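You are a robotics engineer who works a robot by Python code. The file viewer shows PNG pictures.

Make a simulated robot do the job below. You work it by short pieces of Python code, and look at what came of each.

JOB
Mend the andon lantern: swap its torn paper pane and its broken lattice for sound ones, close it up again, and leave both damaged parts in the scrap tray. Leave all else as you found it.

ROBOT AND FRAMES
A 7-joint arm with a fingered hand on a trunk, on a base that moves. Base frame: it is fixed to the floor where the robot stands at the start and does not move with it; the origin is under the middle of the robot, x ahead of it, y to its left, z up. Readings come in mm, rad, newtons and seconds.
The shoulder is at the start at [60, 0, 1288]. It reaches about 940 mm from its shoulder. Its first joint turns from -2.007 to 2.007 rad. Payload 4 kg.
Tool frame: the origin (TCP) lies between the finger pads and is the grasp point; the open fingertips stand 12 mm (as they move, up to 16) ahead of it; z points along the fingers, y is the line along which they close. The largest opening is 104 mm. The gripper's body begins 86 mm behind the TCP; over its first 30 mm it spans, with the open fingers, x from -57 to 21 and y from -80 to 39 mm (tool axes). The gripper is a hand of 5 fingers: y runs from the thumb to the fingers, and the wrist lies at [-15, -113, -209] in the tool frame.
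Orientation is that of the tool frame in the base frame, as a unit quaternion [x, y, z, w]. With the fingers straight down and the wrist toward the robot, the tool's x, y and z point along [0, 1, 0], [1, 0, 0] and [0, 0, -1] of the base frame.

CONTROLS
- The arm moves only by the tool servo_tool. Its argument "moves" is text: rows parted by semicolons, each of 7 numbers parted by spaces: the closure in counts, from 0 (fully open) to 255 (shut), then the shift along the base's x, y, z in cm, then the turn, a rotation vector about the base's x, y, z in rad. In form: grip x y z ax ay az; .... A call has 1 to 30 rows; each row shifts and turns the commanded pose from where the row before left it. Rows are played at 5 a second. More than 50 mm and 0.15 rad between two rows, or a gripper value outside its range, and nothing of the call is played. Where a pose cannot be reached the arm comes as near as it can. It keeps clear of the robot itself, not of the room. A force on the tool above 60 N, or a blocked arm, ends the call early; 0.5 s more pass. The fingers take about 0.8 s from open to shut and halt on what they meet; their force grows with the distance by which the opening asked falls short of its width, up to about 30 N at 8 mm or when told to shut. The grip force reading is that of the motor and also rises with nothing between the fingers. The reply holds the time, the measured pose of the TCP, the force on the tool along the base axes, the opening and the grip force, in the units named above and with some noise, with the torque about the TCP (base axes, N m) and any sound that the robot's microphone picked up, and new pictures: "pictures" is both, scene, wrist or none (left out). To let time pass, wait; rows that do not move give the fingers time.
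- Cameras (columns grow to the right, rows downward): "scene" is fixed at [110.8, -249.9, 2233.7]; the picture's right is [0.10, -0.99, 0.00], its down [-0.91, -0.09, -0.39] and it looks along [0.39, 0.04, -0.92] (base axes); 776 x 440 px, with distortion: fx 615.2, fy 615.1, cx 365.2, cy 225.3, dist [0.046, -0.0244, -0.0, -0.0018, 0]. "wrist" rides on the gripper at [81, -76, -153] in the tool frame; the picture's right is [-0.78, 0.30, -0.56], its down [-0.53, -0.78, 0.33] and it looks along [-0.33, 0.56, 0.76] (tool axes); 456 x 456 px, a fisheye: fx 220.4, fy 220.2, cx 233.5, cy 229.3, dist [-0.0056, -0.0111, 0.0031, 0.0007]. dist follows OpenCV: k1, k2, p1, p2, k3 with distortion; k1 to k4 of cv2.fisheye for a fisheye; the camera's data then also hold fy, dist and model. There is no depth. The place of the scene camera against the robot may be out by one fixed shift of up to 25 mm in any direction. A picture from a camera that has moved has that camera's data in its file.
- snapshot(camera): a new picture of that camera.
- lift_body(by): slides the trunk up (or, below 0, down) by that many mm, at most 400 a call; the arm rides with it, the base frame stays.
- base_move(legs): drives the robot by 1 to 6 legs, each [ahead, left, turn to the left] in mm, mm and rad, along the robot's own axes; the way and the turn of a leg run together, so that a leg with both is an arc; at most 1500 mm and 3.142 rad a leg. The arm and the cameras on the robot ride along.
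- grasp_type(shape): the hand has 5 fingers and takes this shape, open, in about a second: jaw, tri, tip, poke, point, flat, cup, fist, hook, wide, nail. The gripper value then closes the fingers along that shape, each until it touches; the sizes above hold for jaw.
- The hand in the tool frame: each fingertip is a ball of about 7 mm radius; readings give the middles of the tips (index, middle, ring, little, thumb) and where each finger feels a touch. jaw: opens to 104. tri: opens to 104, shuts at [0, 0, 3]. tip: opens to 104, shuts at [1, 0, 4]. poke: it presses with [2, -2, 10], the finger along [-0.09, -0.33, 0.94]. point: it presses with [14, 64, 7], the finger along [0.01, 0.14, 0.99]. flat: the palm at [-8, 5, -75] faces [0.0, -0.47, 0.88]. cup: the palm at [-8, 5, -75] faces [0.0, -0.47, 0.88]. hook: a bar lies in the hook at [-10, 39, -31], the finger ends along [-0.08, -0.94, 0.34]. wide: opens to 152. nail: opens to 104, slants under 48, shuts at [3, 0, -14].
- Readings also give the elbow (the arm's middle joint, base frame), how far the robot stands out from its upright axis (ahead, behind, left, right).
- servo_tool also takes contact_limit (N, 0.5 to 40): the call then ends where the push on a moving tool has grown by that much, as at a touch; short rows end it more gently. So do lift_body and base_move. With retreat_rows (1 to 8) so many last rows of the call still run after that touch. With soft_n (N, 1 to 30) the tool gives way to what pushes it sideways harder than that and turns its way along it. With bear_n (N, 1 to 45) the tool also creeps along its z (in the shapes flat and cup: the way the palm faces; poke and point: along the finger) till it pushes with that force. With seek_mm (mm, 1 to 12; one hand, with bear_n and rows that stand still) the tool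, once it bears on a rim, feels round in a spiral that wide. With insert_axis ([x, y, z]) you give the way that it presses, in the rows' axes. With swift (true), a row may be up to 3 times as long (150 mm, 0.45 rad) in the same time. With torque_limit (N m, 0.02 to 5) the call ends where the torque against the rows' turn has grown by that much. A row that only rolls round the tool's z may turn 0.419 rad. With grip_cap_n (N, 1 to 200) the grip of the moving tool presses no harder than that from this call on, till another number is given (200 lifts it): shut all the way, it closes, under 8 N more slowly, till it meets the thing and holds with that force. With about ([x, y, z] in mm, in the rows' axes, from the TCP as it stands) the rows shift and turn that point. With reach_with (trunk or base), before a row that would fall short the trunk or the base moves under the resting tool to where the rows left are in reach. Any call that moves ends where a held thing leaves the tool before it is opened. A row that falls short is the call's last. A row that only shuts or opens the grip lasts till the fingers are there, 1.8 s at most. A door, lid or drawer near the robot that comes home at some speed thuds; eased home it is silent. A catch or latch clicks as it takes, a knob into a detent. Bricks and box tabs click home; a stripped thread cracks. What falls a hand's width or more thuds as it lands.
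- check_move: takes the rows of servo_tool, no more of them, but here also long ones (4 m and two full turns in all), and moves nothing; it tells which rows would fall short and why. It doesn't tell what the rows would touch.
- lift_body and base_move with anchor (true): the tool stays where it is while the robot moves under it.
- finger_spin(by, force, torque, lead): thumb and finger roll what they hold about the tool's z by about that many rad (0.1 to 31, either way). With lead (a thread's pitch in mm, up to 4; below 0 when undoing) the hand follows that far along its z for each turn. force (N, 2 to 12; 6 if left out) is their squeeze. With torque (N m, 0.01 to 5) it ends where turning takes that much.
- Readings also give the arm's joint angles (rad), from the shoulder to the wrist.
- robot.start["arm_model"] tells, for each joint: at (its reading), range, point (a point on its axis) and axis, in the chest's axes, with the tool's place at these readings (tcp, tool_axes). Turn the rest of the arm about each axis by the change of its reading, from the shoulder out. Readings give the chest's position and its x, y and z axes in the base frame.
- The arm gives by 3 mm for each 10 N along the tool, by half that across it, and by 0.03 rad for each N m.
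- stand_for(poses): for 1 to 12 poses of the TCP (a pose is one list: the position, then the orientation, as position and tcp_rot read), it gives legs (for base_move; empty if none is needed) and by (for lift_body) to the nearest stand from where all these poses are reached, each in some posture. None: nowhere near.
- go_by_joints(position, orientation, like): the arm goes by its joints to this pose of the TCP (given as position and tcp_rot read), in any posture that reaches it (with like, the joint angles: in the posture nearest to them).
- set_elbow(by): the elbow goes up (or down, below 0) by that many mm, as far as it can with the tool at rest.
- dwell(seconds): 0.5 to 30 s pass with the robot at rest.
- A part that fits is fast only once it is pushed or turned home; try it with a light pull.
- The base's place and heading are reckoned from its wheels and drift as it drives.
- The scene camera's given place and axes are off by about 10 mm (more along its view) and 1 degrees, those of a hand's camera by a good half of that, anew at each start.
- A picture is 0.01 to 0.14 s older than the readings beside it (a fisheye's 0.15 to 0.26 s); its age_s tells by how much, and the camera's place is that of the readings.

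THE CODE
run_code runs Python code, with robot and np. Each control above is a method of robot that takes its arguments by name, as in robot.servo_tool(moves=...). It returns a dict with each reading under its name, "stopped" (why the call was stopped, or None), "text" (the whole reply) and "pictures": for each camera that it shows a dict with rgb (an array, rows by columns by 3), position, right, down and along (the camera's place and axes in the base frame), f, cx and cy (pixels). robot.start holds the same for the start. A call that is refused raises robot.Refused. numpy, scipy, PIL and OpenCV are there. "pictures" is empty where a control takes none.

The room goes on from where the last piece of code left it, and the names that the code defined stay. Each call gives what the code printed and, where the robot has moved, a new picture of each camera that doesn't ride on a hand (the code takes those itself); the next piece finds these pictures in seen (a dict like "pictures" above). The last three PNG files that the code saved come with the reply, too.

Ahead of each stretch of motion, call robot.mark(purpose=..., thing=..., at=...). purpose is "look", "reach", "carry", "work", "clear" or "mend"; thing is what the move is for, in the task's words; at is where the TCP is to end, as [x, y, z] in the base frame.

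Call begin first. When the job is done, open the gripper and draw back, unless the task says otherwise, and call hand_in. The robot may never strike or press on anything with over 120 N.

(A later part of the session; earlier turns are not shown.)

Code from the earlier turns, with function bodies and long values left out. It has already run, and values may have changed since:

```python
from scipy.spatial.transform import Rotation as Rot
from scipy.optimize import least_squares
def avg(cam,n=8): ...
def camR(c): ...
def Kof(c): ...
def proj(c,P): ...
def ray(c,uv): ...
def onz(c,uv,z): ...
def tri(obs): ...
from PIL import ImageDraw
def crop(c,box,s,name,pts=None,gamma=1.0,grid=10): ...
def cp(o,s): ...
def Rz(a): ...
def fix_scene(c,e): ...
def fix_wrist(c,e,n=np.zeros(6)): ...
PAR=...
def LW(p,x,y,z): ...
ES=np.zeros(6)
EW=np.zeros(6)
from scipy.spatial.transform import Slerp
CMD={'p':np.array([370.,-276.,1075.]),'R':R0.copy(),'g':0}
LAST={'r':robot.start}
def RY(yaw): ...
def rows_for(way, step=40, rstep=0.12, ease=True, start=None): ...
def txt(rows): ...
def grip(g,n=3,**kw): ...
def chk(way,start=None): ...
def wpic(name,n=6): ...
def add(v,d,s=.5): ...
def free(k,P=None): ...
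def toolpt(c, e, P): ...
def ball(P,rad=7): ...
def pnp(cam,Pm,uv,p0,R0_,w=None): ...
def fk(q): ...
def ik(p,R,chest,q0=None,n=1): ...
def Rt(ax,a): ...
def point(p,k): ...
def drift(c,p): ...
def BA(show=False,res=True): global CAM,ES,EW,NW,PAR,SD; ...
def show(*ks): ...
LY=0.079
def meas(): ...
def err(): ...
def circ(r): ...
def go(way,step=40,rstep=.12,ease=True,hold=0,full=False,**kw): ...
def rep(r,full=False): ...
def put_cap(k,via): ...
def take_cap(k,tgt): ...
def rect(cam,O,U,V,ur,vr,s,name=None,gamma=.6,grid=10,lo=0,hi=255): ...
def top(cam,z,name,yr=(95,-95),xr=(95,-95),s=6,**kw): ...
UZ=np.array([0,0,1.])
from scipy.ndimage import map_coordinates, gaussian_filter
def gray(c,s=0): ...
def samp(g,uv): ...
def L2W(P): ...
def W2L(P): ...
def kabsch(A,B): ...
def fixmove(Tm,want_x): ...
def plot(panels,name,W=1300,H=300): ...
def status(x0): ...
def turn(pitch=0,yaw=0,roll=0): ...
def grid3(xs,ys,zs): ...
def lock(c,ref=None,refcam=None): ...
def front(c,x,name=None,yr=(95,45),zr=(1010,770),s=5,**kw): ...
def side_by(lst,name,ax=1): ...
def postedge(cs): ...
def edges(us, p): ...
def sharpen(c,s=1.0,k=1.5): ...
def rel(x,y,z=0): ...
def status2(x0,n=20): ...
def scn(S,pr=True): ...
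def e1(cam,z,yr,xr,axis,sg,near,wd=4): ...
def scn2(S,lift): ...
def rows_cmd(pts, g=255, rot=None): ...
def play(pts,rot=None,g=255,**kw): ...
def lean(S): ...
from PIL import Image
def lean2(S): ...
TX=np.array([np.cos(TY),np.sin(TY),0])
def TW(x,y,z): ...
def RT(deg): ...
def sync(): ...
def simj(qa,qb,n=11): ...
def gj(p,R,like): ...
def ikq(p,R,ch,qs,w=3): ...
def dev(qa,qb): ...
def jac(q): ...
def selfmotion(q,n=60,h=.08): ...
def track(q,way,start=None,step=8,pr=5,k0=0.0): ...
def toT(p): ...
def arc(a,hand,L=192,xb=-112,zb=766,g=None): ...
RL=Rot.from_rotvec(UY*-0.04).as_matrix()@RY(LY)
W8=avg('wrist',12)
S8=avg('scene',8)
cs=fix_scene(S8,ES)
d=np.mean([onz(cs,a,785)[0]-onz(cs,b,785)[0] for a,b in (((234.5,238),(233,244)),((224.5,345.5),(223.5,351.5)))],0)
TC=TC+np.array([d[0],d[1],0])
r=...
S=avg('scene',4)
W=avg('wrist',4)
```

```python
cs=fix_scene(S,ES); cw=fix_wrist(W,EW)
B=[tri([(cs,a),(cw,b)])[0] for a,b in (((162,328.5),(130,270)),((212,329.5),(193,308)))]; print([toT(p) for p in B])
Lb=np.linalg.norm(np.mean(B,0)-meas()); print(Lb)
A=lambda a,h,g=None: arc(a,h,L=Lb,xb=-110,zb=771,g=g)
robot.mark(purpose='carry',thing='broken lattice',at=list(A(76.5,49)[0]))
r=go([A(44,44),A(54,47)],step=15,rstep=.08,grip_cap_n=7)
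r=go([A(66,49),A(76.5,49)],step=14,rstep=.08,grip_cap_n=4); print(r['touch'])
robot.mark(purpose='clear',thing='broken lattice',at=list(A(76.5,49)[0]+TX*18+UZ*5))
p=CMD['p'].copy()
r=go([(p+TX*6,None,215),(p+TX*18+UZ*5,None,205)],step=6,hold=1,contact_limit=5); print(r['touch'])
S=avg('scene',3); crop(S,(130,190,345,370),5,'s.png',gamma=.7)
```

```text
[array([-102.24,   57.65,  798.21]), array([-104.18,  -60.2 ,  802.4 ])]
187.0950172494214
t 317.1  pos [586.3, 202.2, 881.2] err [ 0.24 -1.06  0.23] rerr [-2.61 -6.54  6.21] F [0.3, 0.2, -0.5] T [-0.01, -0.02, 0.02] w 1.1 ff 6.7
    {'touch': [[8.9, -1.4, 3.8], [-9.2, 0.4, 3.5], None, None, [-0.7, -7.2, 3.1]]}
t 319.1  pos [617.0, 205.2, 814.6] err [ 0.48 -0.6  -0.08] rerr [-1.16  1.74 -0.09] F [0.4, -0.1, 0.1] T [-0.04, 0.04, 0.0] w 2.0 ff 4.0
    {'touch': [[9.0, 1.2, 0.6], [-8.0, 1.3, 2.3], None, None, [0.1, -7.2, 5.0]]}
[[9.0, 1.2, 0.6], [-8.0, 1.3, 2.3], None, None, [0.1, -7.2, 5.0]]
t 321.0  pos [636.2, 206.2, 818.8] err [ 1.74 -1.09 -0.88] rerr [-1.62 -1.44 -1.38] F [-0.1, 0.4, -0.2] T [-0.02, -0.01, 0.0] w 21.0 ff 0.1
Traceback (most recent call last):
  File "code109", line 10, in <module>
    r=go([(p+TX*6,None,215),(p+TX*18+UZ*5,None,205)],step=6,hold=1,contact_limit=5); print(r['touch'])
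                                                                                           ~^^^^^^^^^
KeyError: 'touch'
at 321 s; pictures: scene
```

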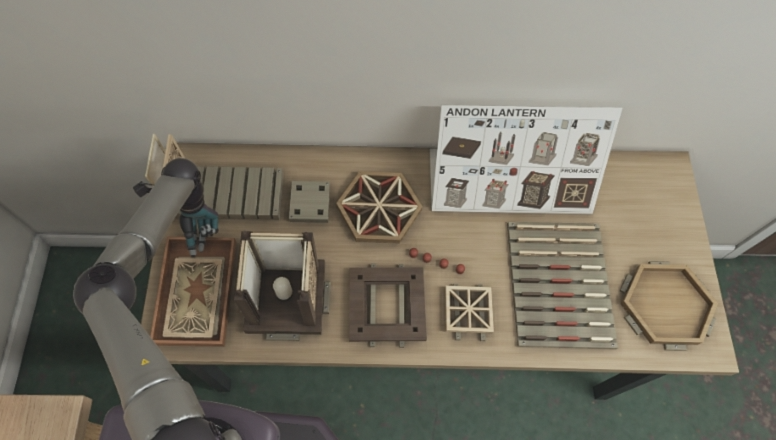

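```python
r=LAST['r']; print(r['joint angles'],r['elbow']); ch=np.array(r['chest position'])
RS=RY(LY+np.pi/2)@Rt('y',-0.49); RI=RY(LY)@Rt('y',-0.49); print(RS,RI)
PS=np.array([806,318,950.])
ws=[(TW(85,0,900),RT(-42),None),(np.array([670,225,1020]),Slerp([0,1],Rot.from_matrix([RT(-42),RS]))(0.55).as_matrix(),None),(PS+[-25,-2,75],RS,None),(PS+[0,0,35],RS,None),(PS,RS,None),(PS+[0,0,50],RS,None),(np.array([740,280,1130]),RS,None),(np.array([600,130,1215]),RY(LY+.7)@Rt('y',-0.49),None),(LW(PAR,-62,0,1205),RI,None),(LW(PAR,-62,0,975),RI,None)]
track(r['joint angles'],ws,pr=12)
S=avg('scene',12); crop(S,(130,120,220,230),10,'s.png',gamma=.8)
```

```text
[-0.705, 1.824, -1.201, 0.75, -1.696, -1.339, 2.997] [399.6, 220.4, 1192.7]
[[-0.88 -0.08  0.47]
 [-0.07  1.    0.04]
 [-0.47  0.   -0.88]] [[-0.07  1.    0.04]
 [ 0.88  0.08 -0.47]
 [-0.47  0.   -0.88]]
[632. 208. 907.] [-0.9   1.64 -1.23  1.14 -1.66 -1.29  2.78] e 0.0 elbow [ 361.  276. 1255.]
[646. 214. 948.] [-0.99  1.55 -1.25  1.29 -1.59 -1.19  2.39] e 0.0 elbow [ 337.  295. 1288.]
[659. 220. 989.] [-1.05  1.45 -1.27  1.42 -1.47 -1.12  1.96] e 0.0 elbow [ 318.  303. 1321.]
[ 681.  234. 1021.] [-1.05  1.39 -1.26  1.47 -1.33 -1.11  1.53] e 0.0 elbow [ 314.  302. 1345.]
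[ 728.  272. 1023.] [-0.98  1.41 -1.22  1.34 -1.16 -1.11  1.18] e 0.0 elbow [ 337.  289. 1336.]
[ 774.  311. 1025.] [-0.86  1.46 -1.19  1.14 -1.03 -1.16  0.87] e 0.0 elbow [ 370.  267. 1319.]
[806. 318. 950.] [-0.73  1.62 -1.14  0.88 -0.96 -1.07  0.83] e 0.0 elbow [ 404.  236. 1264.]
[ 786.  307. 1039.] [-0.83  1.45 -1.2   1.1  -1.03 -1.2   0.84] e 0.0 elbow [ 380.  258. 1323.]
[ 744.  282. 1122.] [-0.94  1.28 -1.29  1.34 -1.12 -1.33  0.81] e 0.0 elbow [ 343.  273. 1381.]
[ 688.  224. 1162.] [-1.15  1.16 -1.42  1.71 -1.16 -1.22  0.93] e 0.0 elbow [ 274.  296. 1419.]
[ 630.  162. 1197.] [-1.37  1.11 -1.62  1.98 -1.27 -1.07  1.17] e 0.0 elbow [ 207.  309. 1437.]
[ 574.   93. 1213.] [-1.51  1.13 -1.8   2.17 -1.43 -0.96  1.45] e 0.0 elbow [ 162.  319. 1428.]
[ 519.   14. 1208.] [-1.54  1.2  -1.91  2.32 -1.58 -0.9   1.7 ] e 0.0 elbow [ 155.  329. 1406.]
[ 491.  -26. 1158.] [-1.49  1.28 -1.78  2.43 -1.45 -0.81  1.72] e 0.0 elbow [ 172.  336. 1381.]
[ 491.  -26. 1063.] [-1.42  1.48 -1.42  2.46 -0.95 -0.78  1.58] e 0.0 elbow [ 195.  347. 1312.]
[491. -26. 975.] [-1.43  1.72 -1.14  2.39 -0.59 -0.77  1.58] e 0.0 elbow [ 193.  345. 1228.]
at 321 s; pictures: s.png
```

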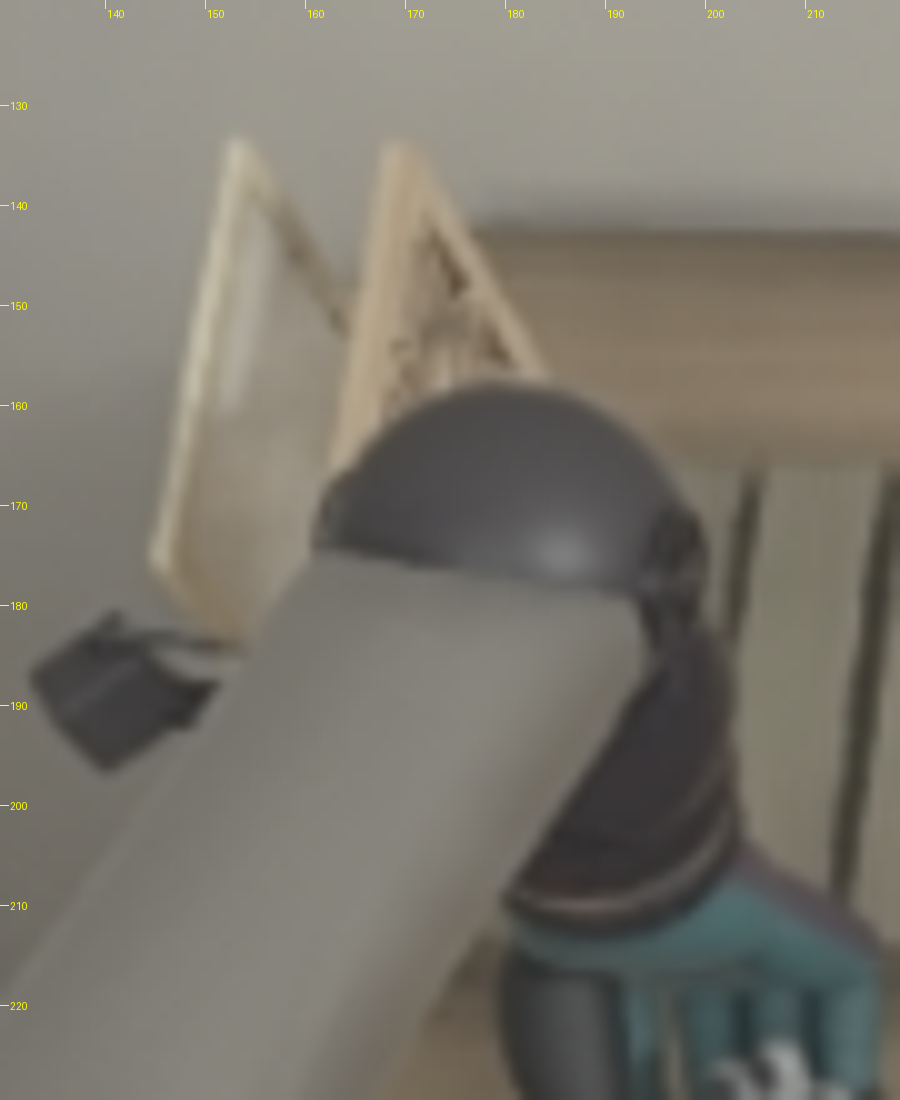

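```python
robot.mark(purpose='reach',thing='sound paper pane',at=list(PS))
r=go(ws[:2]+[(PS+[-28,-3,72],RS,None),(PS+[-3,0,42],RS,212)],step=35,rstep=.12,hold=1); print(r['joint angles'],r['fingertips'])
SA=avg('scene',8); WA=avg('wrist',10)
crop(WA,(60,100,340,380),4,'w.png',gamma=.7,grid=20); crop(SA,(110,100,230,230),8,'s.png',gamma=.8)
```

```text
t 326.7  pos [802.7, 317.8, 992.8] err [-0.3 -0.2  0.8] rerr [-1.4  -1.47  1.07] F [0.8, -0.1, 0.5] T [-0.01, -0.04, 0.01] w 18.1 ff 0.0
[-0.761, 1.534, -1.141, 0.955, -1.011, -1.105, 0.84] [[9.3, 15.7, 3.4], [-9.0, 16.1, 4.3], [-25.1, -7.4, -55.4], [-35.8, -7.7, -60.4], [0.1, -17.1, 2.7]]
at 327 s; pictures: scene, w.png, s.png
```

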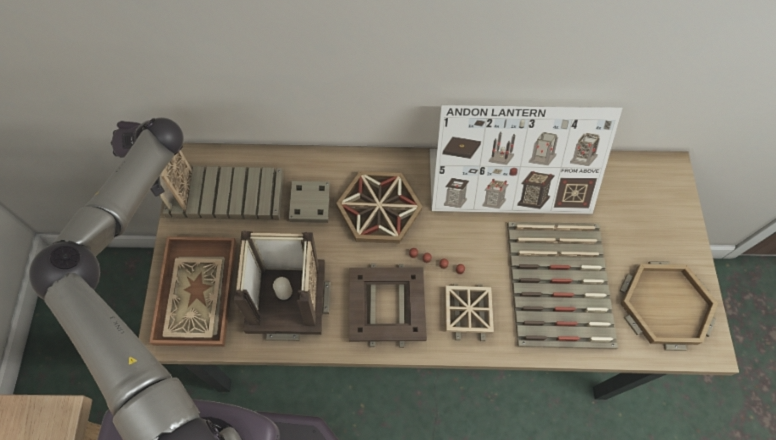

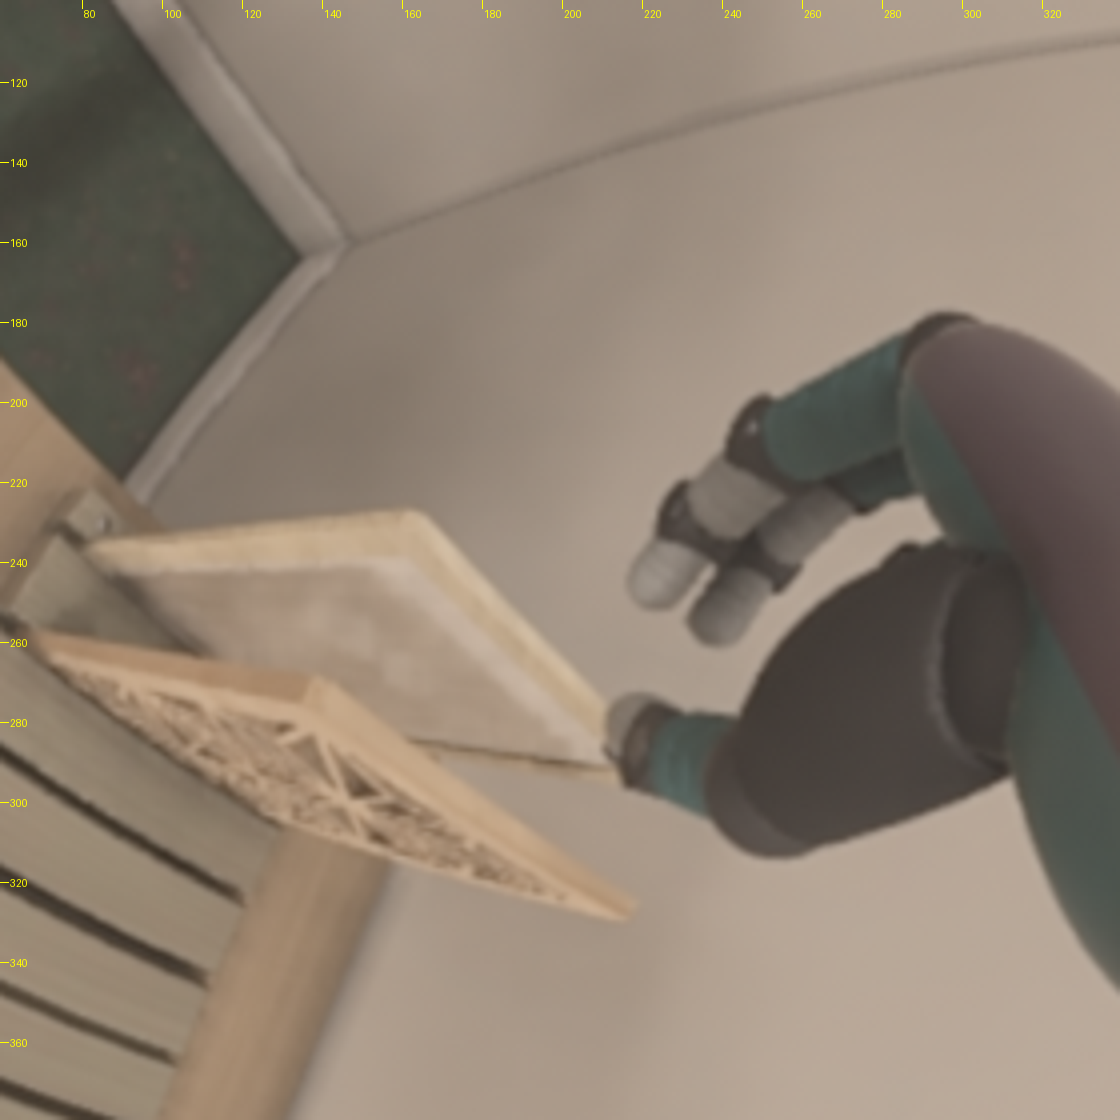

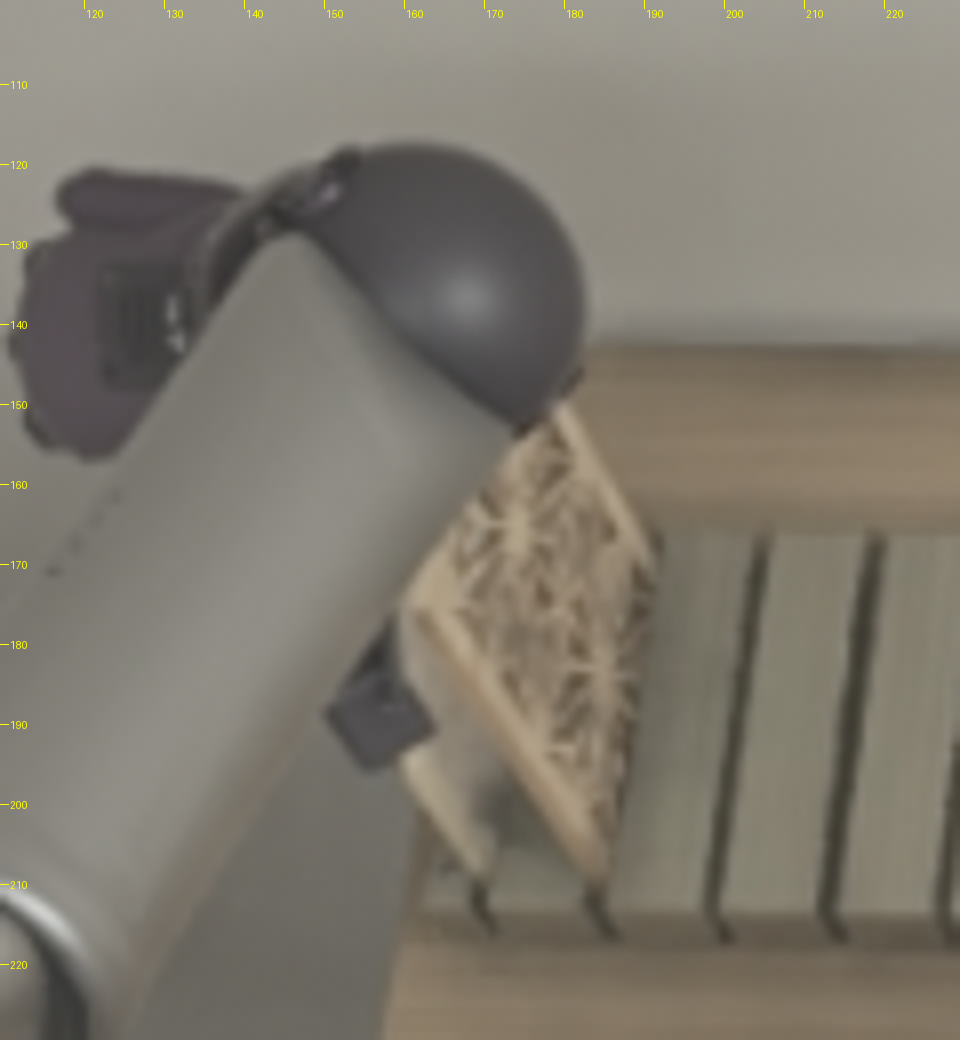

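```python
cs=fix_scene(S,ES); cw=fix_wrist(WA,EW)
for nm,a,b in (('pap near',(145.3,176),(162,229)),('lat near',(161.3,175.5),(138.5,271)),('lat far',(169,133.8),(217.5,327)),('pap near rack',(169.3,209),(82,238)),('lat near rack',(183.8,208.5),(70,261.5))):
    print(nm,tri([(cs,a),(cw,b)]))
print(onz(cs,(153.2,133.5),964))
crop(WA,(120,215,230,335),10,'w.png',gamma=.8)
print(EW,ES)
```

```text
pap near (array([762.82, 321.48, 940.05]), [array([ 0.4, -0.6]), array([-0.7, -1.7])])
lat near (array([739.4 , 262.94, 989.34]), [array([0.7, 0.8]), array([ 3.8, -0.6])])
lat far (array([863.83, 278.74, 968.28]), [array([1. , 0.3]), array([ 1.5, -1.6])])
pap near rack (array([750.99, 302.93, 789.94]), [array([ 1.2, -0.7]), array([ 0.1, -2.6])])
lat near rack (array([754.73, 265.53, 795.41]), [array([ 1. , -1.1]), array([-0.8, -2.7])])
[[863.92 320.2  964.  ]]
[-6.32 -2.36  1.51  0.   -0.01 -0.  ] [ 0.43 -1.46 -8.1  -0.01 -0.02 -0.01]
at 327 s; pictures: w.png
```

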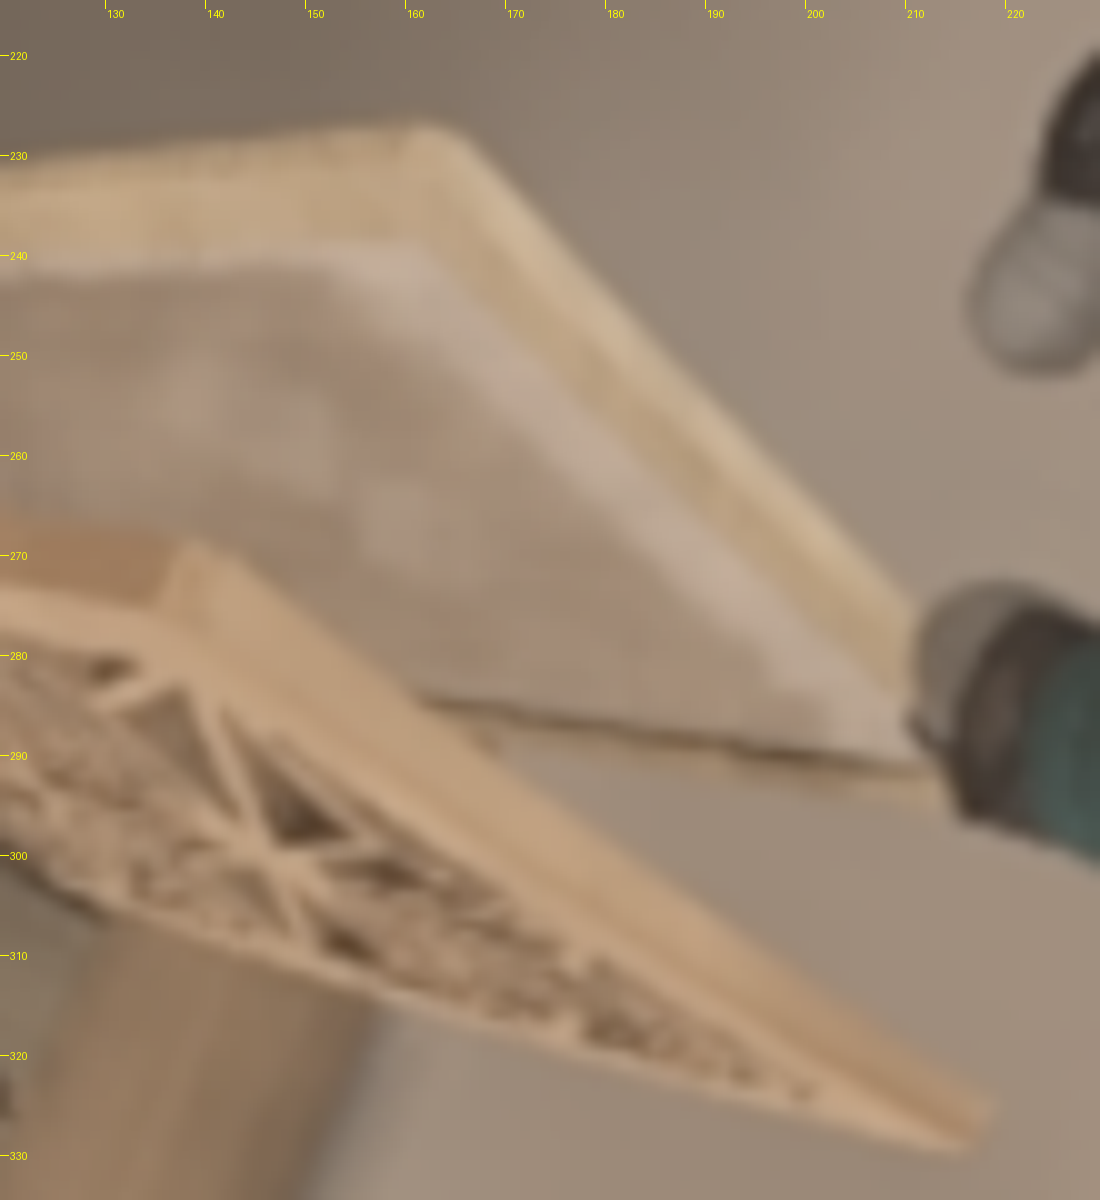

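```python
def find_edge(cam,img,A,B,t0,t1,n,rng=2.5,sign=0,sig=0.7):
    # subpixel edge points across the projected 3D segment; returns (t, uv, strength)
    out=[]; s=np.arange(-rng-2,rng+2.01,.1)
    for t in np.linspace(t0,t1,n):
        P=A+(B-A)*t; u=proj(cam,np.array([P,P+(B-A)*.01])); d=u[1]-u[0]; d/=np.linalg.norm(d); nr=np.array([-d[1],d[0]])
        prof=0
        for k in (-1.5,-.75,0,.75,1.5):
            uv=u[0]+k*d+s[:,None]*nr
            prof=prof+np.array([map_coordinates(img[...,c],[uv[:,1],uv[:,0]],order=3,prefilter=False,mode='nearest') for c in range(3)])/5
        g=np.gradient(gaussian_filter(prof,(0,sig*5)),s,axis=1); m=np.linalg.norm(g,axis=0) if sign==0 else np.clip(g.mean(0)*sign,0,None)
        ok=abs(s)<=rng; i=np.argmax(np.where(ok,m,-1)); w=np.clip(m-.7*m[i],0,None)*(abs(s-s[i])<1.2)
        if w.sum()>0: out.append((t,u[0]+nr*(w@s)/w.sum(),m[i]))
    return out
def edge_res(cam,A,B,pts):
    r=[]
    for t,uv,_ in pts:
        P=A+(B-A)*t; u=proj(cam,np.array([P,P+(B-A)*.01])); d=u[1]-u[0]; d/=np.linalg.norm(d); r.append((uv-u[0])@np.array([-d[1],d[0]]))
    return np.array(r)
def draw(cam,box,s,name,segs,pts=(),gamma=.75):
    crop(cam,box,s,name,gamma=gamma,grid=20); im=Image.open(name); d=ImageDraw.Draw(im)
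    f=lambda uv:[((u-box[0]+.5)*s,(v-box[1]+.5)*s) for u,v in uv]
    for A,B in segs:
        for x,y in f(proj(cam,A+np.linspace(0,1,40)[:,None]*(B-A))): d.ellipse([x-.8,y-.8,x+.8,y+.8],fill=(0,255,255))
    for x,y in f(pts): d.ellipse([x-1.5,y-1.5,x+1.5,y+1.5],fill=(255,0,0))
    im.save(name)
PW,PH=114.,197.
def rackbox(x,t):   # x: top centre xyz, yaw, lean
    R=Rz(x[3])@Rt('x',x[4]); f=lambda u,n,h: np.array(x[:3])+R@np.array([u*PW/2,n*t/2,-h*PH])
    return [(f(-1,1,0),f(-1,1,1)),(f(-1,1,0),f(1,1,0)),(f(1,-1,0),f(1,-1,1))]
def fit_rack(cam,x0,t,rng_t,zfix=None):
    x=np.array(x0,float); img=cam['rgb']
    for it,rg in enumerate((4,2.5,1.5)):
        sg=rackbox(x,t); E=[find_edge(cam,img,A,B,*rt,10,rg) for (A,B),rt in zip(sg,rng_t)]
        def f(x):
            rr=np.concatenate([edge_res(cam,A,B,e) for (A,B),e in zip(rackbox(x,t),E)])
            return rr if zfix is None else np.r_[rr,(x[2]-zfix)*3]
        so=least_squares(f,x,x_scale=[1,1,1,.01,.01],loss='soft_l1',f_scale=.3); x=so.x
    print(np.round(x[:3],1),'yaw,lean mrad',np.round(x[3:]*1000),'rms',np.sqrt(np.mean(so.fun**2)).round(2)); return x,[p[1] for e in E for p in e]
def init_rack(cam,uv,t,x0):
    def f(x):
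        sg=rackbox(np.r_[x[:2],964,x[2:]],t); return np.concatenate([edge_res(cam,A,B,[(tt,np.array(p),1) for tt,p in u]) for (A,B),u in zip(sg,uv)])
    so=least_squares(f,x0,x_scale=[1,1,.01,.01]); return np.r_[so.x[:2],964,so.x[2:]]
xp=init_rack(cw,[[(0,(163,226.5)),(.85,(85,234.5))],[(0,(164.5,227)),(.85,(211,275.5))],[(.1,(208,294.3)),(.35,(172,289.8))]],4,[806,315,.08,0])
xl=init_rack(cw,[[(0,(139,268)),(.85,(70,257.5))],[(0,(140,268.5)),(1,(219.5,325))],[(0,(216,330.5)),(.55,(135,307.5))]],6,[809,277,.08,0]); print(xp,xl)
for zf in (964,None):
    xp1,ep=fit_rack(cw,xp,4,[(.04,.8),(.05,.8),(.1,.35)],zf); xl1,el=fit_rack(cw,xl,6,[(.04,.8),(.05,.95),(.04,.55)],zf)
draw(cw,(55,210,235,340),7,'w.png',rackbox(xp1,4)+rackbox(xl1,6),ep+el)
draw(cs,(130,120,220,230),8,'s.png',rackbox(xp1,4)+rackbox(xl1,6))
```

```text
[807.47 311.19 964.     0.07  -0.03] [810.05 272.84 964.     0.07  -0.03]
[806.2 312.7 964. ] yaw,lean mrad [123. -31.] rms 0.67
[810.6 273.5 964. ] yaw,lean mrad [ 84. -22.] rms 0.56
[814.7 319.3 952.3] yaw,lean mrad [ 82. -33.] rms 0.28
[814.4 275.2 958.8] yaw,lean mrad [ 77. -23.] rms 0.6
at 327 s; pictures: w.png, s.png
```

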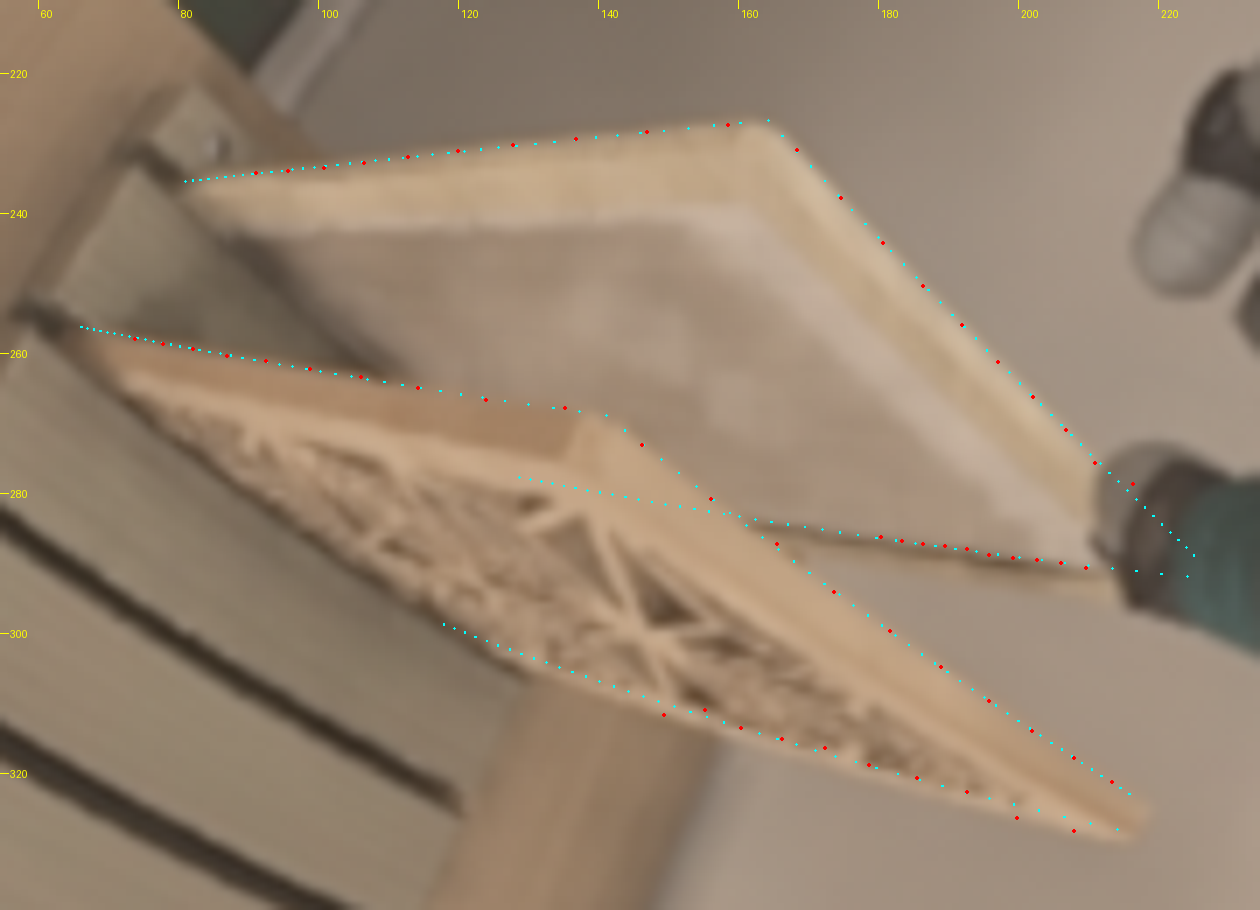

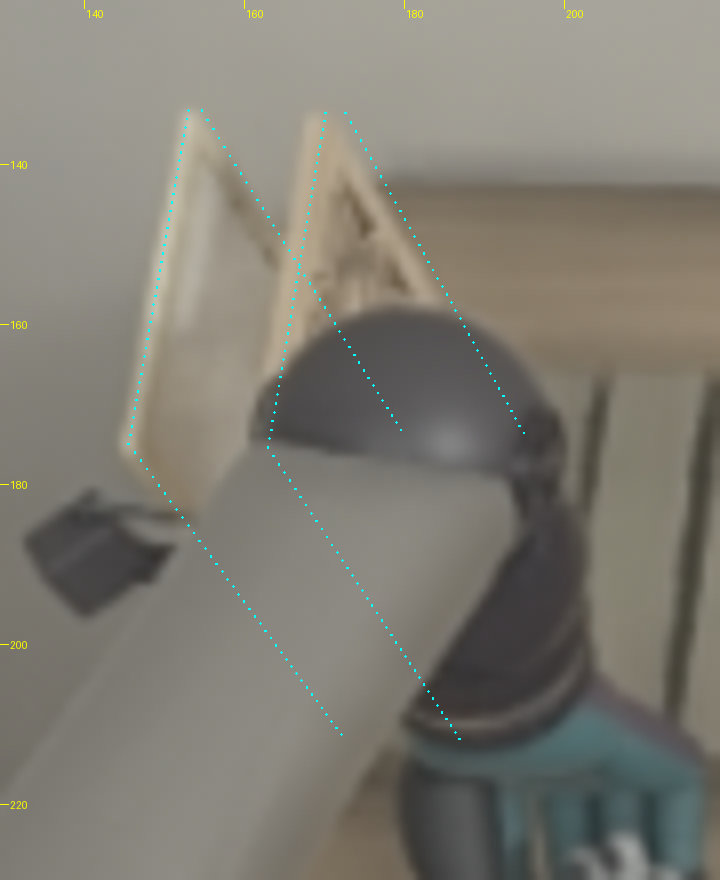

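```python
def fit_rack2(cam,x0,t,rng_t,zfix=None):
    x=np.array(x0,float); a=cam['rgb']; y=(a[...,0]-a[...,2]); img=np.dstack([y,y,y])
    for it,rg in enumerate((1.8,1.2)):
        sg=rackbox(x,t); E=[find_edge(cam,img,A,B,*rt,10,rg) for (A,B),rt in zip(sg,rng_t)]
        def f(x):
            rr=np.concatenate([edge_res(cam,A,B,e) for (A,B),e in zip(rackbox(x,t),E)])
            return rr if zfix is None else np.r_[rr,(x[2]-zfix)*3]
        so=least_squares(f,x,x_scale=[1,1,1,.01,.01],loss='soft_l1',f_scale=.3); x=so.x
    print(np.round(x[:3],1),'yaw,lean mrad',np.round(x[3:]*1000),'rms',np.sqrt(np.mean(so.fun**2)).round(2)); return x,[p[1] for e in E for p in e]
for zf in (964,None):
    xp1,ep=fit_rack2(cw,xp,4,[(.04,.8),(.05,.72),(.13,.33)],zf); xl1,el=fit_rack2(cw,xl,6,[(.04,.8),(.3,.95),(.04,.4)],zf)
draw(cw,(55,210,235,340),7,'w.png',rackbox(xp1,4)+rackbox(xl1,6),ep+el)
# fingertips as a check of the camera's place on the hand
tips=np.array(LAST['r']['fingertips']); print(toolpt(WA,EW,tips[[0,1,4]]))
```

```text
[808.2 311.1 964. ] yaw,lean mrad [ 58. -32.] rms 0.38
[813.  273.7 964. ] yaw,lean mrad [ 63. -24.] rms 0.26
[806.4 309.8 966.6] yaw,lean mrad [ 67. -31.] rms 0.35
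[807.4 271.5 969.7] yaw,lean mrad [ 78. -25.] rms 0.13
[[222.97 243.69]
 [238.42 253.98]
 [219.33 281.47]]
at 327 s; pictures: w.png
```

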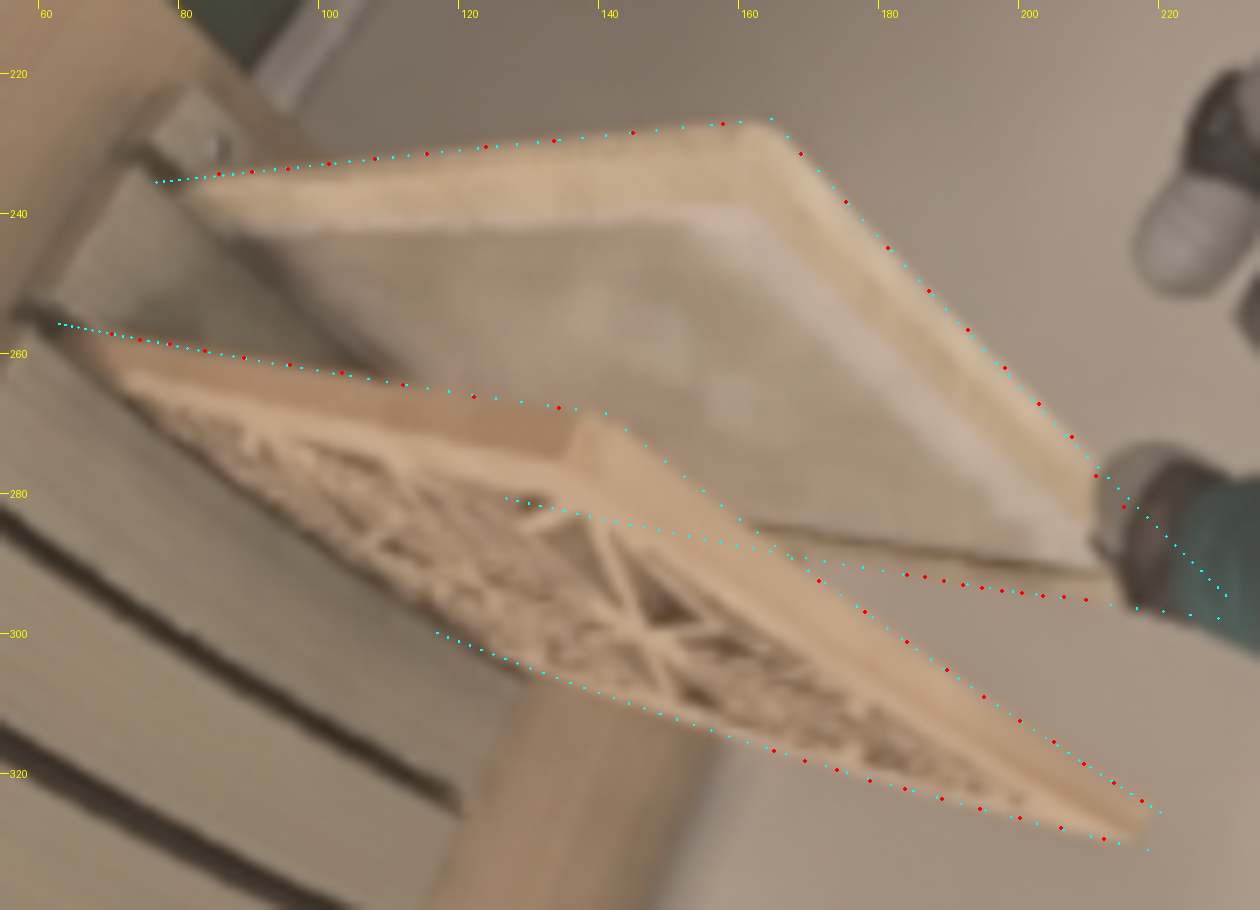

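```python
PG=np.array([806,313.0,953.0])
robot.mark(purpose='reach',thing='sound paper pane',at=list(PG))
r=go([(PG+[0,0,24],RS,218),(PG,RS,220)],step=12,contact_limit=4,grip_cap_n=6); print(r.get('touch'),r['fingertips'])
if not r['stopped']:
    r=grip(255,n=3,grip_cap_n=6); print(r.get('touch'))
WB=avg('wrist',8)
crop(WB,(60,170,300,350),5,'w.png',gamma=.7,grid=20)
```

```text
t 328.9  pos [808.9, 312.9, 954.0] err [ 2.9 -0.1  1. ] rerr [-1.4  -1.47  1.07] F [0.2, -0.2, -0.7] T [-0.01, 0.02, 0.0] w 14.8 ff 0.2
None [[9.5, 14.0, 4.2], [-8.6, 13.6, 4.2], [-25.1, -7.4, -55.4], [-35.6, -7.8, -62.3], [-0.7, -15.7, 3.2]]
t 330.5  pos [808.9, 313.1, 954.0] err [2.9 0.1 1. ] rerr [-1.4  -1.47  1.07] F [0.8, -0.4, -0.2] T [0.05, -0.02, 0.01] w 0.1 ff 5.8
    {'mean force': [0.16, -0.16, 0.19], 'touch': [[7.8, 1.3, 4.0], [-8.5, 1.4, 3.8], None, None, [0.8, -3.3, 3.5]]}
   tips [[7.8, 5.5, 3.7], [-8.7, 5.7, 3.0], [-25.8, -6.7, -61.4], [-36.1, -7.9, -67.5], [0.0, -9.5, 3.1]]
[[7.8, 1.3, 4.0], [-8.5, 1.4, 3.8], None, None, [0.8, -3.3, 3.5]]
at 331 s; pictures: scene, w.png
```

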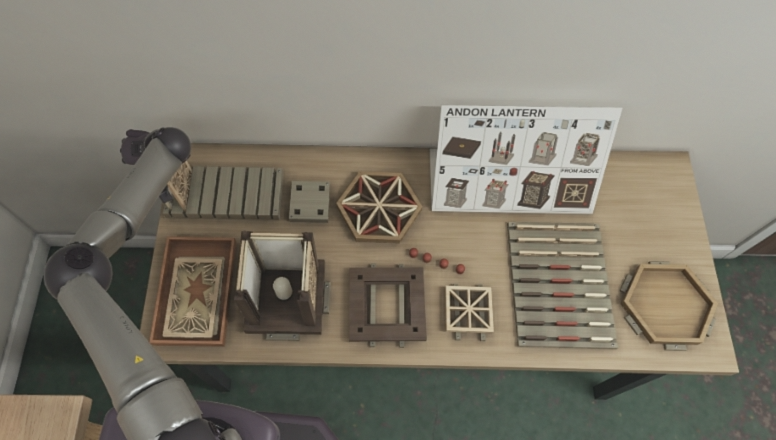

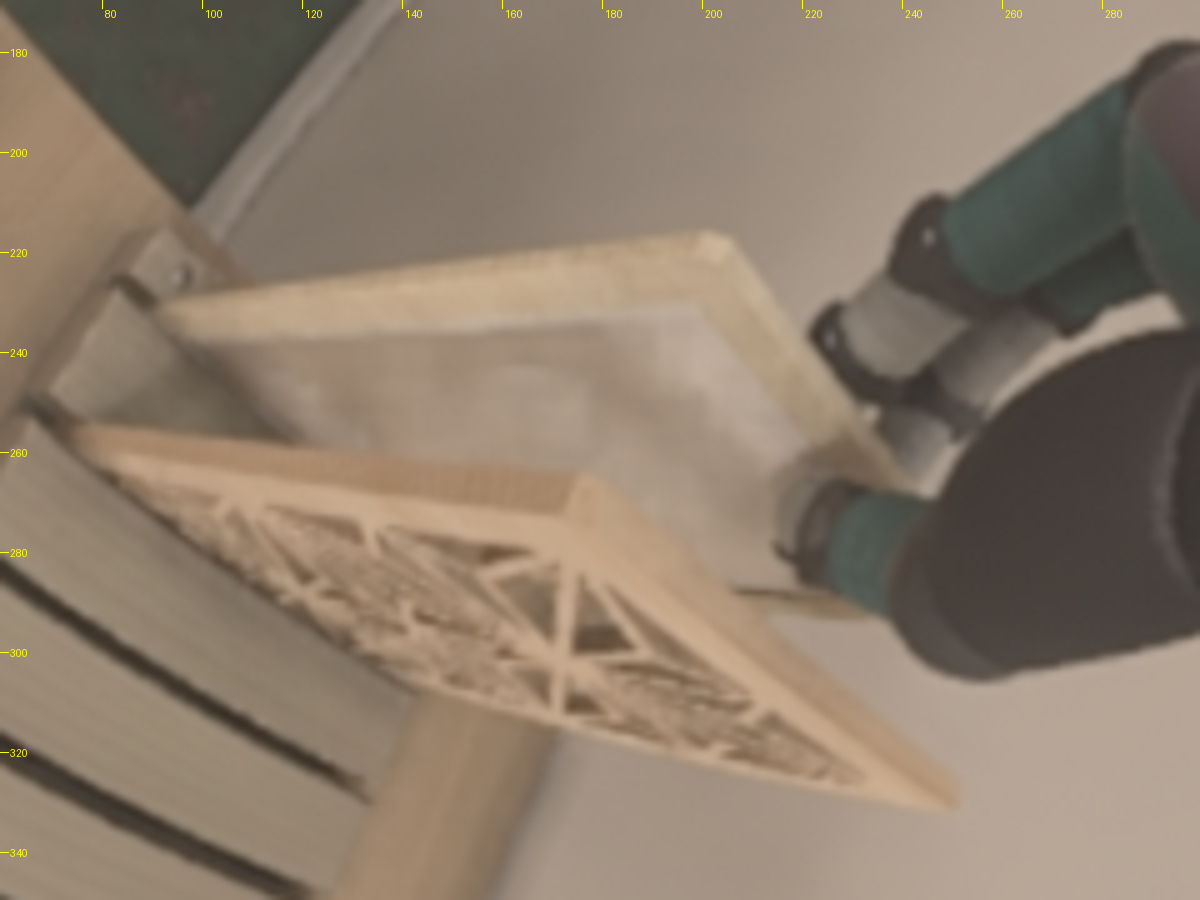

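```python
PB=meas(); RB=Rot.from_quat(LAST['r']['tcp_rot']).as_matrix()
robot.mark(purpose='carry',thing='sound paper pane',at=list(LW(PAR,-62,0,976)))
r=go([(PG+[0,1.2,45],None,None)],step=12); print(r.get('touch'))
wc=[(np.array([775,312,1085]),RS,None),(np.array([690,290,1175]),RY(LY+1.35)@Rt('y',-0.49),None),(np.array([590,130,1228]),RY(LY+.65)@Rt('y',-0.49),None),(LW(PAR,-55,15,1225),RI,None),(LW(PAR,-58,0,1200),RI,None)]
r=go(wc,step=30,rstep=.1,hold=2); print(r['joint angles'],r['elbow'],r.get('touch'),r['fingertips'])
WC=avg('wrist',16); SC=avg('scene',12)
crop(WC,(40,190,270,370),5.5,'w.png',gamma=.7,grid=20); crop(SC,(205,205,345,350),7,'s.png',gamma=.7)
```

```text
t 332.4  pos [807.5, 313.7, 999.2] err [ 1.5 -0.5  1.2] rerr [-1.4  -1.47  1.07] F [0.6, -0.1, -0.3] T [-0.01, 0.0, 0.01] w 0.1 ff 5.5
    {'touch': [[9.4, 1.6, 3.8], [-8.6, 1.1, 3.7], None, None, [-0.4, -3.3, 3.5]]}
[[9.4, 1.6, 3.8], [-8.6, 1.1, 3.7], None, None, [-0.4, -3.3, 3.5]]
t 338.7  pos [495.7, -27.3, 1200.0] err [ 0.58 -1.73  0.  ] rerr [-3.47  1.92  5.07] F [0.1, 0.8, -1.0] T [0.01, 0.02, 0.01] w 0.1 ff 6.2
    {'mean force': [0.25, -0.16, -0.15], 'touch': [[8.0, 1.1, 3.6], [-8.9, 0.3, 4.0], None, None, [-0.8, -3.2, 2.7]]}
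[-1.51, 1.19, -1.892, 2.384, -1.628, -0.813, 1.785] [165.6, 325.0, 1414.3] [[8.0, 1.1, 3.6], [-8.9, 0.3, 4.0], None, None, [-0.8, -3.2, 2.7]] [[7.8, 5.5, 3.7], [-8.7, 5.7, 3.0], [-25.2, -5.7, -66.4], [-36.8, -4.6, -71.2], [0.0, -9.5, 3.1]]
at 339 s; pictures: scene, w.png, s.png
```

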